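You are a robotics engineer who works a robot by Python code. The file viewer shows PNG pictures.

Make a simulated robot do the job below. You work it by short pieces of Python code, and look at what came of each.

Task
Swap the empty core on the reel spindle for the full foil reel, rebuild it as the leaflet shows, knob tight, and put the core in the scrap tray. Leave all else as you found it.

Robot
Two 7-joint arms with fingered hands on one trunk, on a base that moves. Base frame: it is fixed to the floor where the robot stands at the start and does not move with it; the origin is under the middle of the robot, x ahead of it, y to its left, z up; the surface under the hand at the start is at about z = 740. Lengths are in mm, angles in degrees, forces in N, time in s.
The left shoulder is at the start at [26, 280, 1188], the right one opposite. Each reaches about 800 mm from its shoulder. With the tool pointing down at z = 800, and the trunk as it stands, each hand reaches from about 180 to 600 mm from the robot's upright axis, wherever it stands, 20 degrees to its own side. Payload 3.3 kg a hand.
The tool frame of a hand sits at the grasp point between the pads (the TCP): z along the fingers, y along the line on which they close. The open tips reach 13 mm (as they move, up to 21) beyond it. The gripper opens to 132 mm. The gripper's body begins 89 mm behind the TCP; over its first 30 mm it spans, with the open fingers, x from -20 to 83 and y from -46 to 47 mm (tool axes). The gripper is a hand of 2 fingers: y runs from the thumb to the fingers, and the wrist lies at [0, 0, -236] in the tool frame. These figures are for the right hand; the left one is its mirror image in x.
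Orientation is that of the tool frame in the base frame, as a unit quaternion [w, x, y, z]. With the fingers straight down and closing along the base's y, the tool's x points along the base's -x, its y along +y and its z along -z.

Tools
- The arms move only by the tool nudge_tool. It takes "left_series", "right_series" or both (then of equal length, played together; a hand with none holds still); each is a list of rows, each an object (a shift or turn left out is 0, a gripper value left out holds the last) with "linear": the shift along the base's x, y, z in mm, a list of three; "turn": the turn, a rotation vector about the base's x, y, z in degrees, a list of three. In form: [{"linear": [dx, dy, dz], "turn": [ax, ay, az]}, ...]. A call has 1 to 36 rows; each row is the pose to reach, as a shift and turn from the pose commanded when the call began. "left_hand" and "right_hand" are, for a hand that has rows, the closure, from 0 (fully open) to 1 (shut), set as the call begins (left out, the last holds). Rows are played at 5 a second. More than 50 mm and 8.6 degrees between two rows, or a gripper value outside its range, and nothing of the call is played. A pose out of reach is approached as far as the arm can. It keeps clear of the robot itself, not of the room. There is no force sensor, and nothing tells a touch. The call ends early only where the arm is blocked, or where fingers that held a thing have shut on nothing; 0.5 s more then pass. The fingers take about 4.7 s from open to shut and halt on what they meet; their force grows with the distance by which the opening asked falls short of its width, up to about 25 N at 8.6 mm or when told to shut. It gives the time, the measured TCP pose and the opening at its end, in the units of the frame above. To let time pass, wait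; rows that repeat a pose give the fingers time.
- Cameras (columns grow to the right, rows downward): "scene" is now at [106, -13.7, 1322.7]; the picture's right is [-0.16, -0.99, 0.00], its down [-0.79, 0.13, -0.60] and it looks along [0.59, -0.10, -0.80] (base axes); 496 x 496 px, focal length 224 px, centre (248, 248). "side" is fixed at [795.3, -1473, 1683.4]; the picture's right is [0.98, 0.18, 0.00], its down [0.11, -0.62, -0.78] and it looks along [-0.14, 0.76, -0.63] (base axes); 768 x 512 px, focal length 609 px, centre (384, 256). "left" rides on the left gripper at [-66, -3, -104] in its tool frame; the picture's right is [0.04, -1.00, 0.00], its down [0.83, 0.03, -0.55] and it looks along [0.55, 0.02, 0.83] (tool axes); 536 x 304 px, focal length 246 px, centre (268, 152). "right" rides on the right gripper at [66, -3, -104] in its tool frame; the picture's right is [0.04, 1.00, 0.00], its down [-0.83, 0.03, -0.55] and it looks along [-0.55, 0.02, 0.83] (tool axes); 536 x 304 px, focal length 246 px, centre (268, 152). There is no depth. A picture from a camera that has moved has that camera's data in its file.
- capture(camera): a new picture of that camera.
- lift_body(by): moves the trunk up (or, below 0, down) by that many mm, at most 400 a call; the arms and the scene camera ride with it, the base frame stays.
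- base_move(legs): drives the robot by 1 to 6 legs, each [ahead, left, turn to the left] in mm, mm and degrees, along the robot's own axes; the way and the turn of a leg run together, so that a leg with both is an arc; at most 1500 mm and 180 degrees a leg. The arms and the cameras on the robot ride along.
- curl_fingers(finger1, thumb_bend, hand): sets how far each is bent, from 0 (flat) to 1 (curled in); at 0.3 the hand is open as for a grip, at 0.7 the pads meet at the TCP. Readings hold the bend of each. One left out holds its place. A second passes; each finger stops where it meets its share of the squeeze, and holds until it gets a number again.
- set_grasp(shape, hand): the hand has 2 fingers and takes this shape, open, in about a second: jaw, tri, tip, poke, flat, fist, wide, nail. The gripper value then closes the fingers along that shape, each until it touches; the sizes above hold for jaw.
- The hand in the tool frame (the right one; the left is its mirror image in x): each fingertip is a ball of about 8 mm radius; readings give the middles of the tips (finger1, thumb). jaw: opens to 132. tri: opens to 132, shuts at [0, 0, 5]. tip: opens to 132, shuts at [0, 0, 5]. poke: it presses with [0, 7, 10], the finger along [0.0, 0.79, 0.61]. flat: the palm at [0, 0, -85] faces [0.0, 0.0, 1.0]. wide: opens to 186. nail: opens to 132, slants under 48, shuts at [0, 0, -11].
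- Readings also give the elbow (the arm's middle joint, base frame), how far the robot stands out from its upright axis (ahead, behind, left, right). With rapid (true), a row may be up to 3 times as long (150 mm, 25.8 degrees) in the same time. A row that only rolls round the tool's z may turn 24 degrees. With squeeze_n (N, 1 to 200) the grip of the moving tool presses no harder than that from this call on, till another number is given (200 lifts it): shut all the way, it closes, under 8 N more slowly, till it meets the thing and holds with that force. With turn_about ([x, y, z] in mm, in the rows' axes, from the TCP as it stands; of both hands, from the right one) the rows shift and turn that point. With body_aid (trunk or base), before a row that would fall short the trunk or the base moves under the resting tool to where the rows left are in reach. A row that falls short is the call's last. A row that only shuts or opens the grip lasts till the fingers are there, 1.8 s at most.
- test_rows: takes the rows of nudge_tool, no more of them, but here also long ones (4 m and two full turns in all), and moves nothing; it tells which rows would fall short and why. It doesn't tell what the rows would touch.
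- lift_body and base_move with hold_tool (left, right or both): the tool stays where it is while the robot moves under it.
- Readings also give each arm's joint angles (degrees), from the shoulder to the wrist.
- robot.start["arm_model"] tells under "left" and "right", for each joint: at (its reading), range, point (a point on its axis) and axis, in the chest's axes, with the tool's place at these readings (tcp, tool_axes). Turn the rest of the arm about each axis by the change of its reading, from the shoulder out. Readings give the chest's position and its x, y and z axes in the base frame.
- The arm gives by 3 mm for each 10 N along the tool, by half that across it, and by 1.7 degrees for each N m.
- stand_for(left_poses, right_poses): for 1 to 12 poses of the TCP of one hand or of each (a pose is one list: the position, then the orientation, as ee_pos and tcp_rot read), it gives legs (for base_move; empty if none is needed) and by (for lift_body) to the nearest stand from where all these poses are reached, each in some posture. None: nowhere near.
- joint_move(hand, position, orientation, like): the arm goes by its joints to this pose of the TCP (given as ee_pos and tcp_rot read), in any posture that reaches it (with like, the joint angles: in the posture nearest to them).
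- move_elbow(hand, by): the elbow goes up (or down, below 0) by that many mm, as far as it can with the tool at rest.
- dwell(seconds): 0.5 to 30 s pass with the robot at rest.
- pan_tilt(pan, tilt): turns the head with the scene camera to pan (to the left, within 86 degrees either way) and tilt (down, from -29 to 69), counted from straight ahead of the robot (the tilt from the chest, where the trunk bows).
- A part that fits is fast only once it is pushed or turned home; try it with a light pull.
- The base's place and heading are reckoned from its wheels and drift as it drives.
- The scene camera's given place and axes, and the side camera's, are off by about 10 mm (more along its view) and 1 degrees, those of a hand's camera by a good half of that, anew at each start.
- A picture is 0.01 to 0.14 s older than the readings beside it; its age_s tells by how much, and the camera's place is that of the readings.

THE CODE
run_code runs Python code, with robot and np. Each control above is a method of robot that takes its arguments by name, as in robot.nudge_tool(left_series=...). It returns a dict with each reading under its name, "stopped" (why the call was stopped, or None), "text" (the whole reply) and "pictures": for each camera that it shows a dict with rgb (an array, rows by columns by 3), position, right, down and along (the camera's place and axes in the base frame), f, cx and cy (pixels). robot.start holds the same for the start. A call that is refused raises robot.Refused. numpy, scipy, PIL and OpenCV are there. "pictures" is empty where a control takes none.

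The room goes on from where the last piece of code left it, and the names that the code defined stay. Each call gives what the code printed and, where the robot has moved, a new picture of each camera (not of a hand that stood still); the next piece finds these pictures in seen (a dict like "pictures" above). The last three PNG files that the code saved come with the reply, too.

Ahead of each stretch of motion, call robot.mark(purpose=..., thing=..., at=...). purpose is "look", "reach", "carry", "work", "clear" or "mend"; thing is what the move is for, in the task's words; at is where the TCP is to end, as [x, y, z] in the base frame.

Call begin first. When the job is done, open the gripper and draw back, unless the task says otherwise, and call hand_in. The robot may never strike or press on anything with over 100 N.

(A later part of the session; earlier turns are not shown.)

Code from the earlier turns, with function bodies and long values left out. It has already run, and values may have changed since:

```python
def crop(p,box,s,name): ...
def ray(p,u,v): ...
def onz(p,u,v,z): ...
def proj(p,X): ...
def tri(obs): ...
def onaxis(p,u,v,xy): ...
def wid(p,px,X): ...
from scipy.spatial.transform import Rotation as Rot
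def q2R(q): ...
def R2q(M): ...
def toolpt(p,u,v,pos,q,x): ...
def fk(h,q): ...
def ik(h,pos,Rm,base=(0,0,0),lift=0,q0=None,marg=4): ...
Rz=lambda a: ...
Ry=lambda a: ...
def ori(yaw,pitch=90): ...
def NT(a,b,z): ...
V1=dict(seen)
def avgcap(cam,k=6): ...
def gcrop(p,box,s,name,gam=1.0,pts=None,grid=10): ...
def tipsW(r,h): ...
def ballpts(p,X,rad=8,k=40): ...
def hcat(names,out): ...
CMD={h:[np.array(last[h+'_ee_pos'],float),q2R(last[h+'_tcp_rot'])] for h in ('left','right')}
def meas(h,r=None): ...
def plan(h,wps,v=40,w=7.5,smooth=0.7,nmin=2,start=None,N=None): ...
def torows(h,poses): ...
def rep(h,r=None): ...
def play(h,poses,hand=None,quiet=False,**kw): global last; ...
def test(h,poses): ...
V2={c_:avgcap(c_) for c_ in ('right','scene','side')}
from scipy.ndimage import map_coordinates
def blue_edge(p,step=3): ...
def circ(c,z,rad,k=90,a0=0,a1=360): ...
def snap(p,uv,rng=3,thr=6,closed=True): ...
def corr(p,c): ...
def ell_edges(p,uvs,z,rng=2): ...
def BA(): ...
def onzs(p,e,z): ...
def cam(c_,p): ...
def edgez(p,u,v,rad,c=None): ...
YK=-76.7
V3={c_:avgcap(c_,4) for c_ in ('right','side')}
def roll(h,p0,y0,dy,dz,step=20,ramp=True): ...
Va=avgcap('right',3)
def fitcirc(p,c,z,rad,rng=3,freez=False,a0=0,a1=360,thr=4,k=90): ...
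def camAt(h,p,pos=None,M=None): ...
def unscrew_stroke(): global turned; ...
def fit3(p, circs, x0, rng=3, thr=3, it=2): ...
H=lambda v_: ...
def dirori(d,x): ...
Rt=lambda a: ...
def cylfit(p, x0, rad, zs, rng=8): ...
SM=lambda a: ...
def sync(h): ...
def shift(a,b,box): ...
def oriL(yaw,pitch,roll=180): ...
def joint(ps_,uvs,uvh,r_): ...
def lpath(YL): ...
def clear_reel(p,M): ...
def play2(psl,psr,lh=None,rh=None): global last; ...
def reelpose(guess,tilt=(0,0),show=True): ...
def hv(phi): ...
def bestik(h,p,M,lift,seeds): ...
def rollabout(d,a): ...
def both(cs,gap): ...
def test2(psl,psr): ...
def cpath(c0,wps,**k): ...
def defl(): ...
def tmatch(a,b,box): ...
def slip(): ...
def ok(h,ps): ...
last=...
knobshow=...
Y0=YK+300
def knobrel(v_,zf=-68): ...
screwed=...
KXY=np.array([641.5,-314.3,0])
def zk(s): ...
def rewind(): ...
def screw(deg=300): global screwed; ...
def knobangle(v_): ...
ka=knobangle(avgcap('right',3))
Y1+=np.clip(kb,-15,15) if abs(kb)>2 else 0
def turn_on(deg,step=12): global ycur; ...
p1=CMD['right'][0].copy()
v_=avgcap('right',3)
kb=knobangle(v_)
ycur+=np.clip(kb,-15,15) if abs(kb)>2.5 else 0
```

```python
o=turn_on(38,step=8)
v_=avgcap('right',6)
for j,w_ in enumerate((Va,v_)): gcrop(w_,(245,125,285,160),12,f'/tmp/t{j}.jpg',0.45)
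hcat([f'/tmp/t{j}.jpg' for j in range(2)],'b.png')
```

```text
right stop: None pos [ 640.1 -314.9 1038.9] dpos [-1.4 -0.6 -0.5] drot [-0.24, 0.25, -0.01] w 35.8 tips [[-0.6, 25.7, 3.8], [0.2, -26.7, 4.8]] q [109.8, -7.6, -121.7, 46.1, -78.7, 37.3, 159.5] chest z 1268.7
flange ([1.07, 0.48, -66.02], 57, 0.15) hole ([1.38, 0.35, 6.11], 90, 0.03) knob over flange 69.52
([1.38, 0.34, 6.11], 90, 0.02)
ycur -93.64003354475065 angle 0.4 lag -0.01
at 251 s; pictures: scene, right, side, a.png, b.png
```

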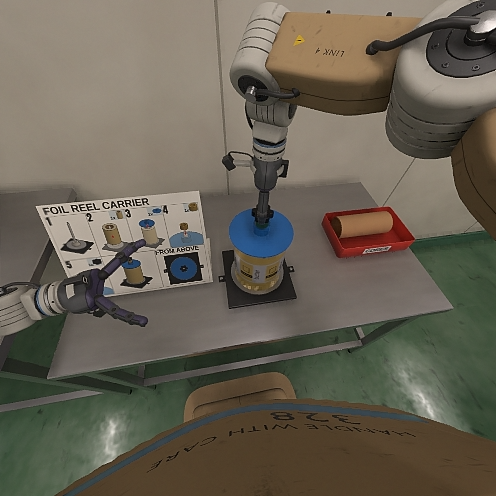

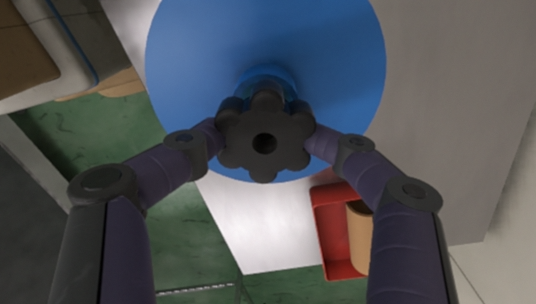

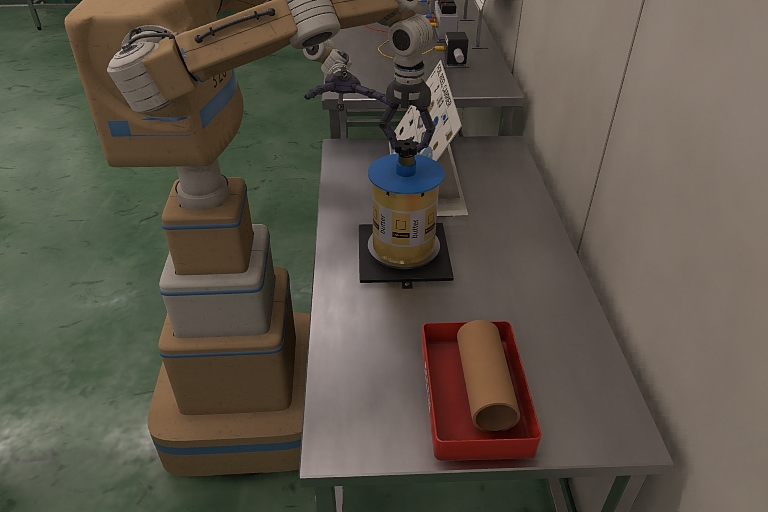

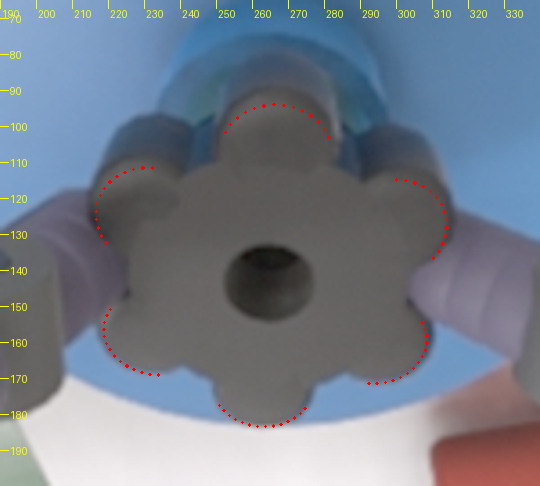

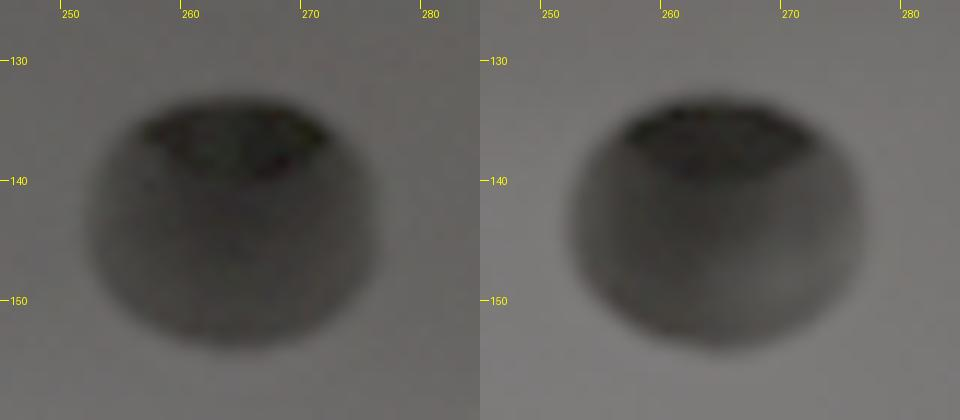

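```python
p1=CMD['right'][0].copy()
r=play('right',[(p1,CMD['right'][1])]*3+roll('right',p1,ycur,180,0,step=22),hand=0.675);ycur+=180
v_=avgcap('right',3);kb=knobangle(v_);print('angle',kb)
ycur+=np.clip(kb,-15,15) if abs(kb)>2.5 else 0
r=play('right',[(p1,ori(ycur))]*5,hand=1.0)
Dk0=avgcap('side',3)
for dg in (40,25,25):
    o=turn_on(dg,step=8)
    if o is None or last['stopped'] or o[0]>3 or o[1]>0.8: break
Dk1=avgcap('side',3)
for j,w_ in enumerate((Dk0,Dk1)): gcrop(w_,(360,130,450,275),5,f'/tmp/t{j}.jpg',0.7)
hcat([f'/tmp/t{j}.jpg' for j in range(2)],'b.png')
```

```text
right stop: None pos [ 640.5 -315.3 1038.9] dpos [-1.  -1.  -0.5] drot [-0.24, 0.25, -0.09] w 61.0 tips [[-0.4, 38.8, 6.1], [-0.3, -38.5, 4.7]] q [116.4, -6.8, -134.2, 58.3, -61.0, 45.7, -5.5] chest z 1266.6
angle -0.3290203327171771
right stop: None pos [ 641.7 -315.1 1038.6] dpos [ 0.2 -0.8 -0.8] drot [-0.24, 0.25, -0.33] w 36.6 tips [[0.2, 26.3, 4.7], [-0.1, -25.8, 3.8]] q [116.2, -7.2, -134.4, 57.9, -61.0, 46.0, -5.4] chest z 1266.6
right stop: None pos [ 641.8 -315.2 1038.4] dpos [ 0.3 -0.9 -0.8] drot [-0.24, 0.27, 0.67] w 36.0 tips [[-0.6, 25.2, 5.2], [-0.1, -25.8, 3.8]] q [112.1, -7.3, -126.1, 50.7, -73.1, 40.7, 23.9] chest z 1266.9
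flange ([0.31, 0.48, -65.28], 56, 0.02) hole ([1.58, 0.44, 6.16], 90, 0.11) knob over flange 70.37
([1.58, 0.44, 6.16], 90, 0.11)
ycur 46.35996645524935 angle 0.9 lag 0.67
right stop: None pos [ 641.6 -315.2 1038.5] dpos [ 0.1 -0.9 -0.6] drot [-0.25, 0.07, 1.37] w 36.1 tips [[-0.6, 25.2, 5.2], [-0.1, -25.8, 3.8]] q [111.3, -6.8, -123.6, 50.1, -75.4, 38.4, 46.7] chest z 1265.3
flange ([0.39, 0.6, -65.42], 57, 0.03) hole ([1.58, 0.26, 6.13], 90, 0.11) knob over flange 70.36
([1.58, 0.26, 6.13], 90, 0.12)
ycur 21.35996645524935 angle 2.3 lag 1.37
at 261 s; pictures: scene, right, side, a.png, b.png
```

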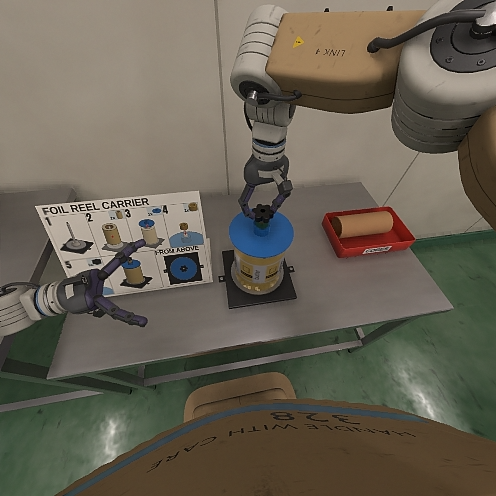

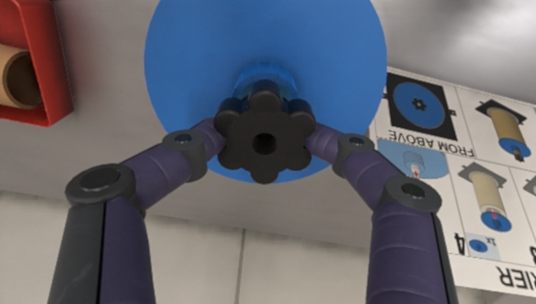

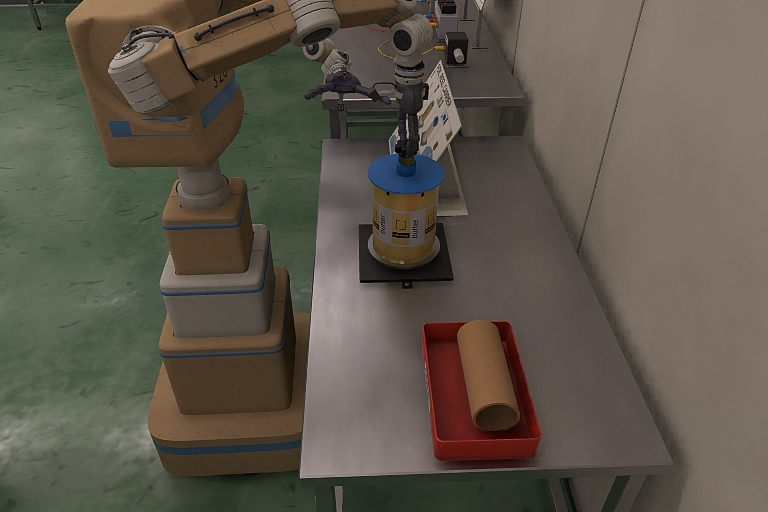

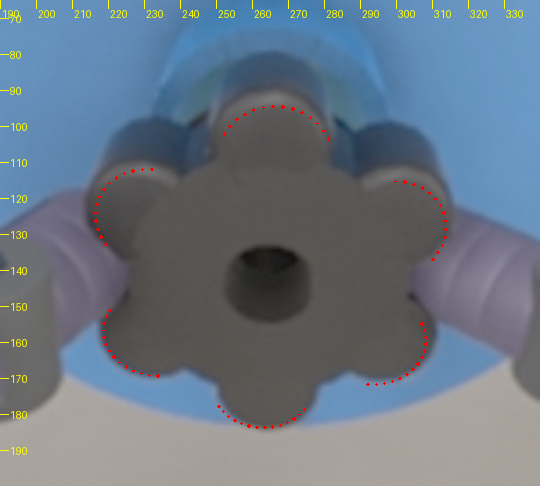

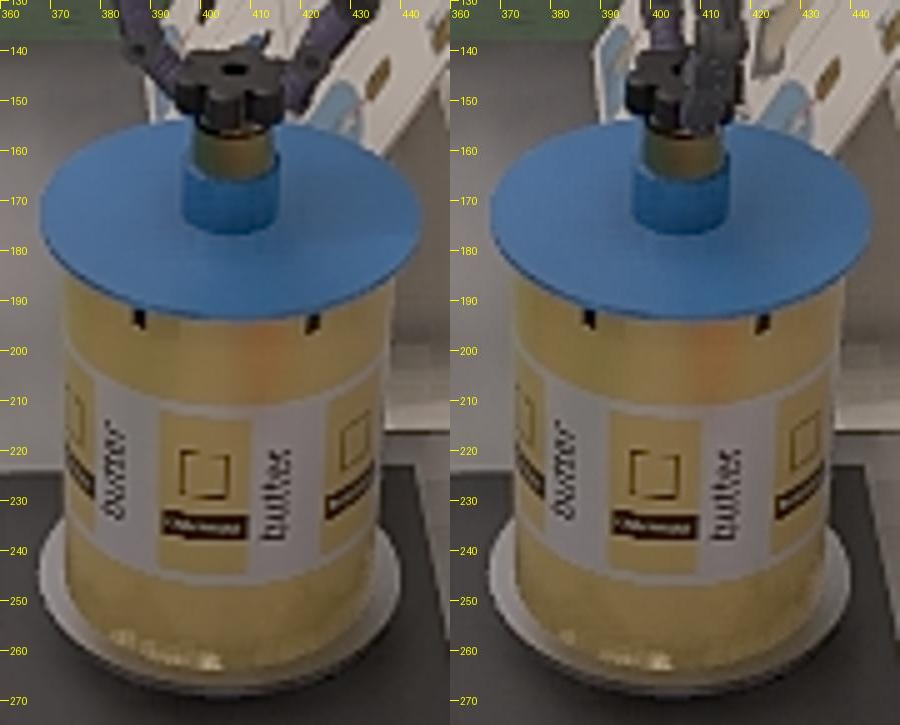

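```python
o=turn_on(20,step=6)
```

```text
right stop: None pos [ 641.7 -314.8 1038.7] dpos [ 0.2 -0.5 -0.3] drot [-0.12, 0.23, 2.65] w 36.4 tips [[-0.6, 25.2, 5.2], [0.3, -27.0, 4.2]] q [112.7, -7.1, -127.1, 52.0, -71.6, 41.4, 68.2] chest z 1264.9
flange ([0.3, 0.0, -65.69], 56, 0.03) hole ([1.25, -0.18, 6.11], 90, 0.03) knob over flange 70.25
([1.25, -0.19, 6.11], 90, 0.04)
ycur 1.3599664552493493 angle 4.3 lag 2.65
at 262 s; pictures: scene, right, side, a.png
```

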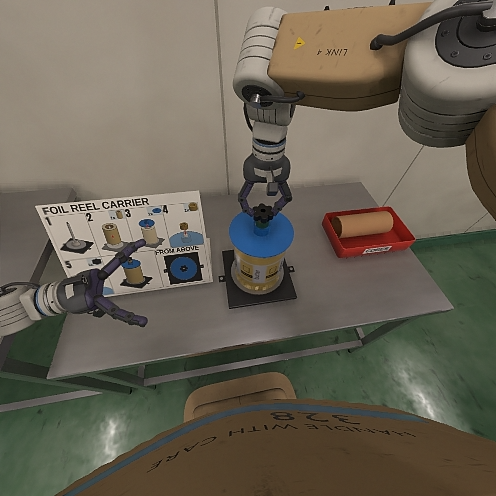

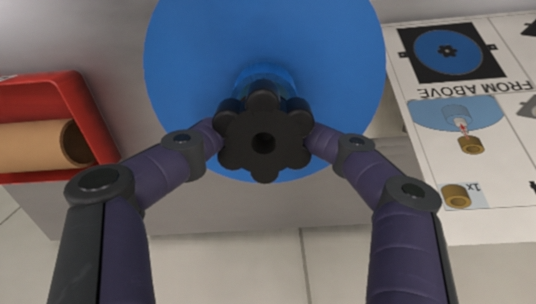

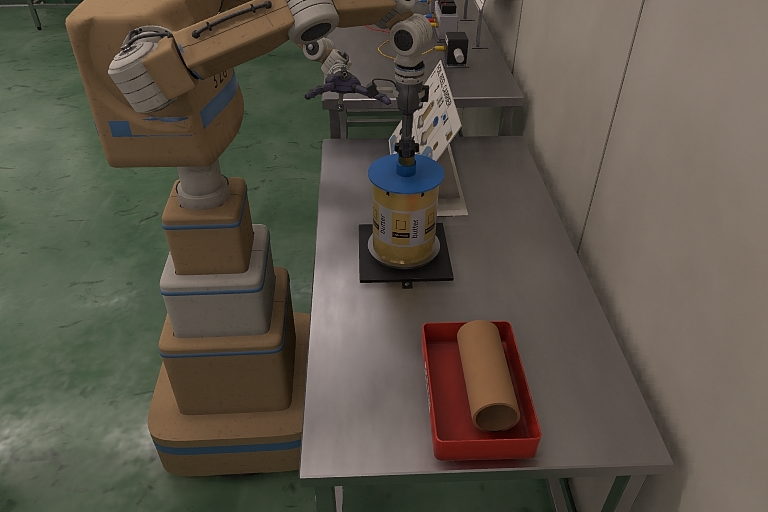

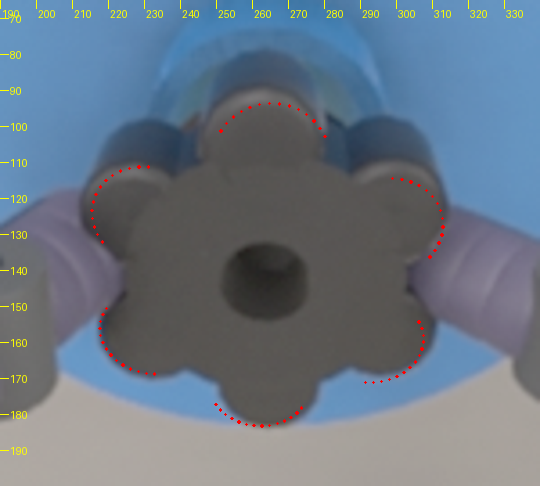

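```python
o=turn_on(5,step=3)
```

```text
right stop: None pos [ 641.8 -314.8 1038.6] dpos [ 0.3 -0.5 -0.3] drot [-0.22, 0.24, 2.72] w 36.5 tips [[-0.5, 26.0, 5.3], [0.3, -27.0, 4.2]] q [112.2, -7.0, -125.8, 51.1, -73.1, 40.4, 72.1] chest z 1264.9
flange ([0.27, -0.09, -65.63], 55, 0.04) hole ([1.33, -0.25, 6.16], 90, 0.1) knob over flange 70.37
([1.33, -0.25, 6.16], 90, 0.1)
ycur -3.6400335447506507 angle 4.7 lag 2.72
at 263 s; pictures: scene, right, side, a.png
```

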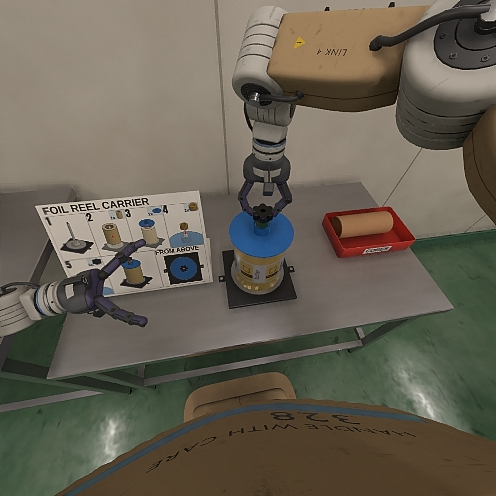

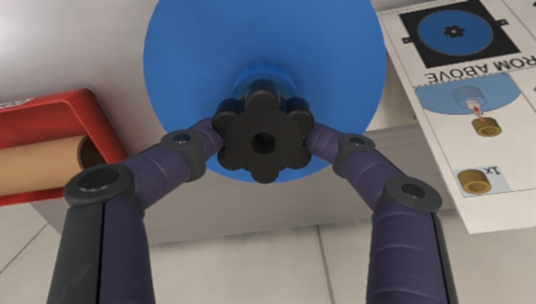

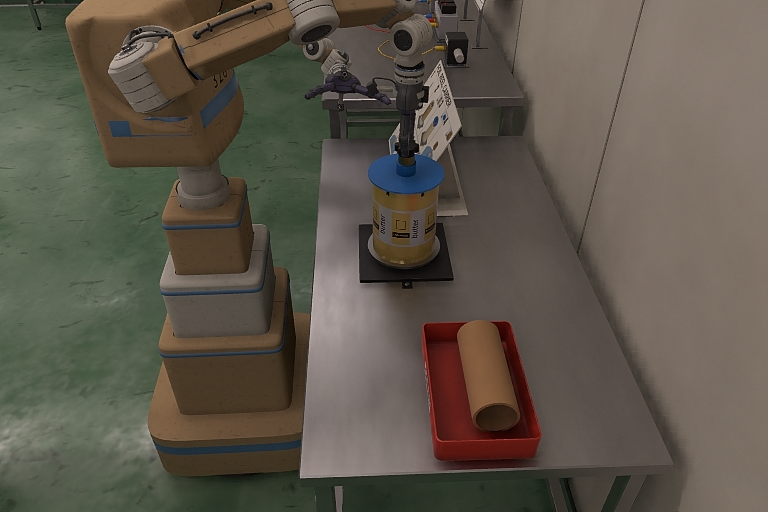

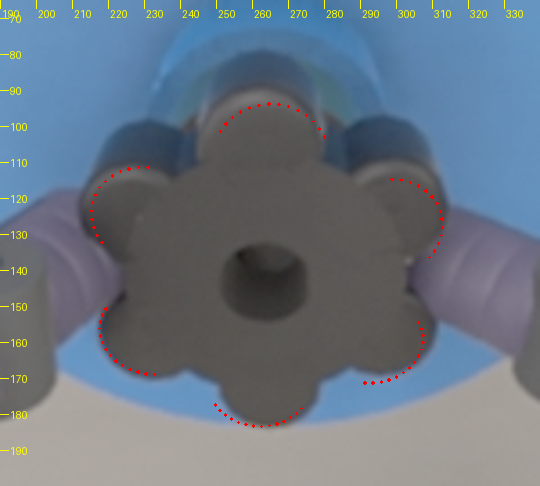

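```python
END=NT(450,590,1110)
robot.mark(purpose='clear',thing='knob',at=END.tolist())
p1=CMD['right'][0].copy()
r=play('right',[(p1,ori(ycur+4)),(p1,ori(ycur+6)),(p1,ori(ycur+6))],hand=0.55)
if r['right_width']>54:
    r=play('right',plan('right',[(p1+[0,0,55],None),(END,None)],v=32),hand=0.25)
SF,DF,LF=avgcap('scene',5),avgcap('side',5),avgcap('left',3)
for j,w_ in enumerate((V2['side'],DF)): gcrop(w_,(310,50,560,480),2.3,f'/tmp/t{j}.jpg',0.75,grid=0)
hcat([f'/tmp/t{j}.jpg' for j in range(2)],'a.png')
for j,w_ in enumerate((V1['side'],DF)): gcrop(w_,(380,128,435,200),10,f'/tmp/t{j}.jpg',0.6)
hcat([f'/tmp/t{j}.jpg' for j in range(2)],'b.png')
gcrop(LF,(260,0,410,90),6,'c.png',0.7)
print('tray',shift(V2['side'],DF,(428,436,545,465)),'leaflet',shift(V1['side'],DF,(430,70,465,130)))
```

```text
right stop: None pos [ 642.3 -315.2 1039. ] dpos [ 0.8 -0.9  0.1] drot [-0.34, -0.24, -0.07] w 83.6 tips [[0.4, 49.7, 4.9], [0.9, -50.6, 4.9]] q [112.5, -6.8, -126.1, 52.1, -72.3, 40.1, 69.6] chest z 1264.9
right stop: None pos [ 574.2 -470.  1110.5] dpos [-0.4 -0.5  0.5] drot [-0.23, -0.12, -0.07] w 136.2 tips [[0.1, 76.5, 4.5], [-0.8, -78.3, 2.2]] q [134.8, 27.9, -123.5, 103.8, -71.2, 34.4, 81.6] chest z 1267.8
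tray [0.019999999552965164, 1.2899999618530273] leaflet [-0.019999999552965164, 0.009999999776482582]
at 268 s; pictures: scene, right, side, a.png, b.png, c.png
```

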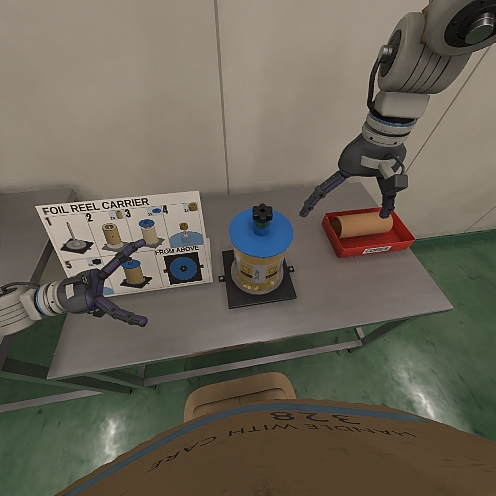

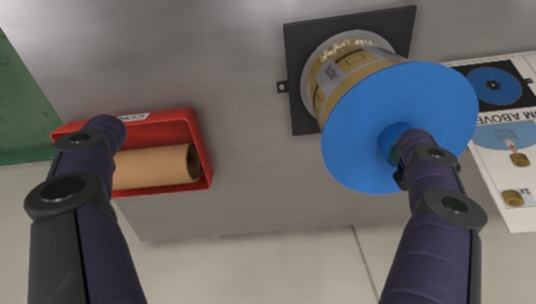

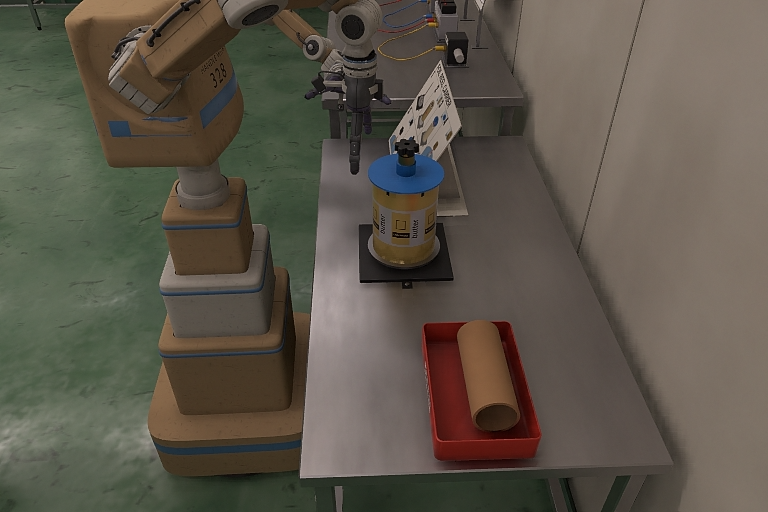

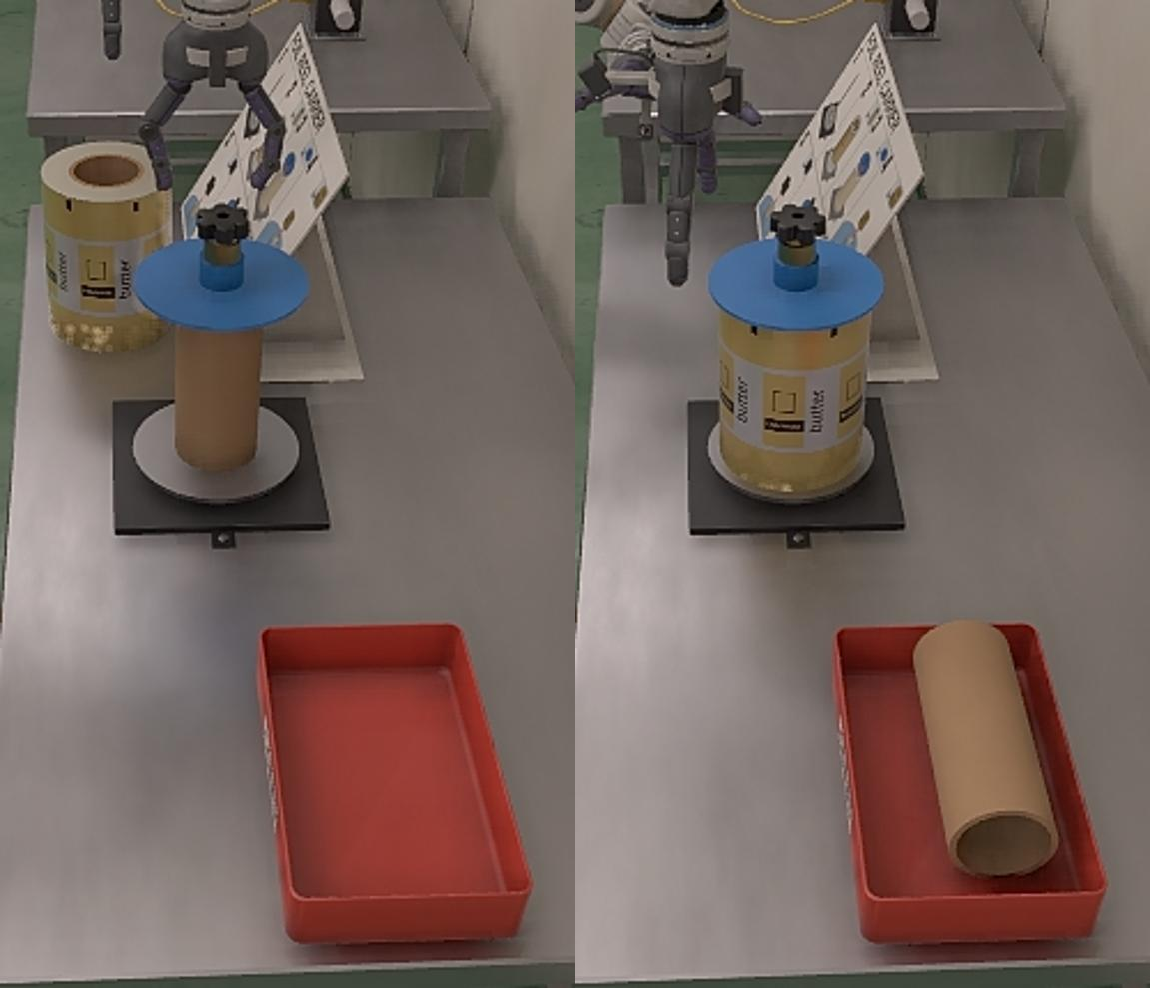

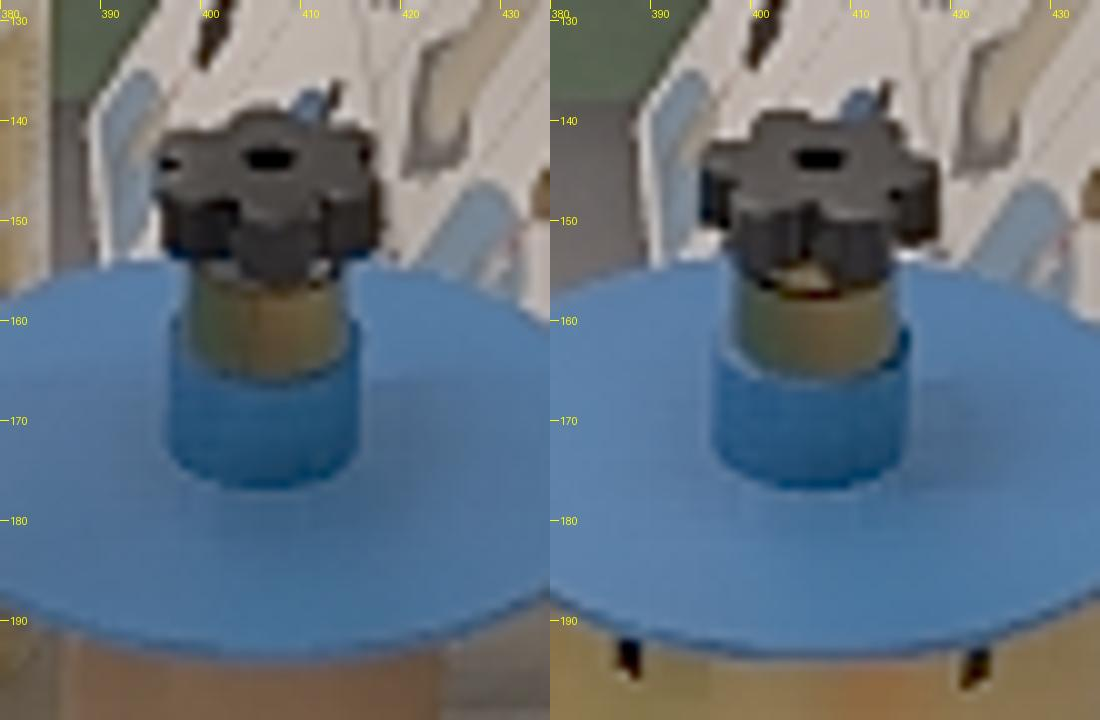

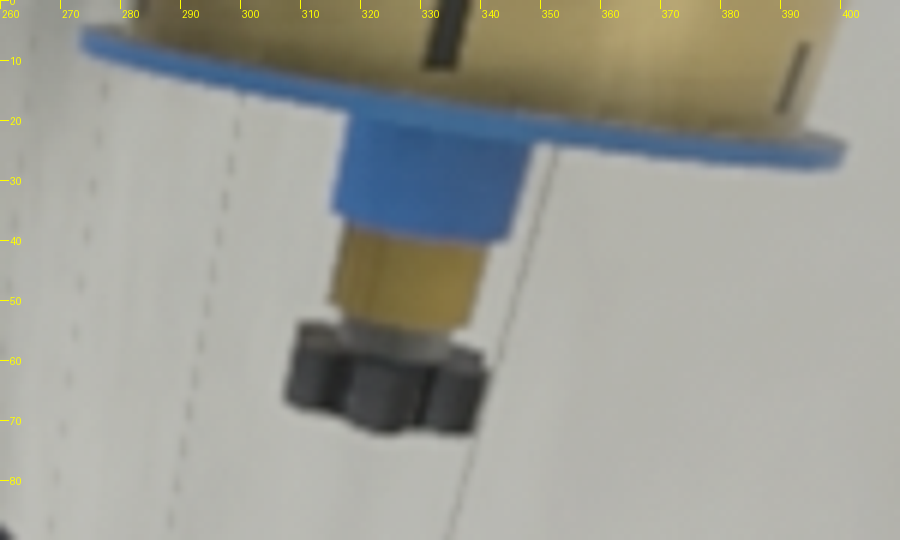

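Request:
hand_in()

```text
Handed in.
```

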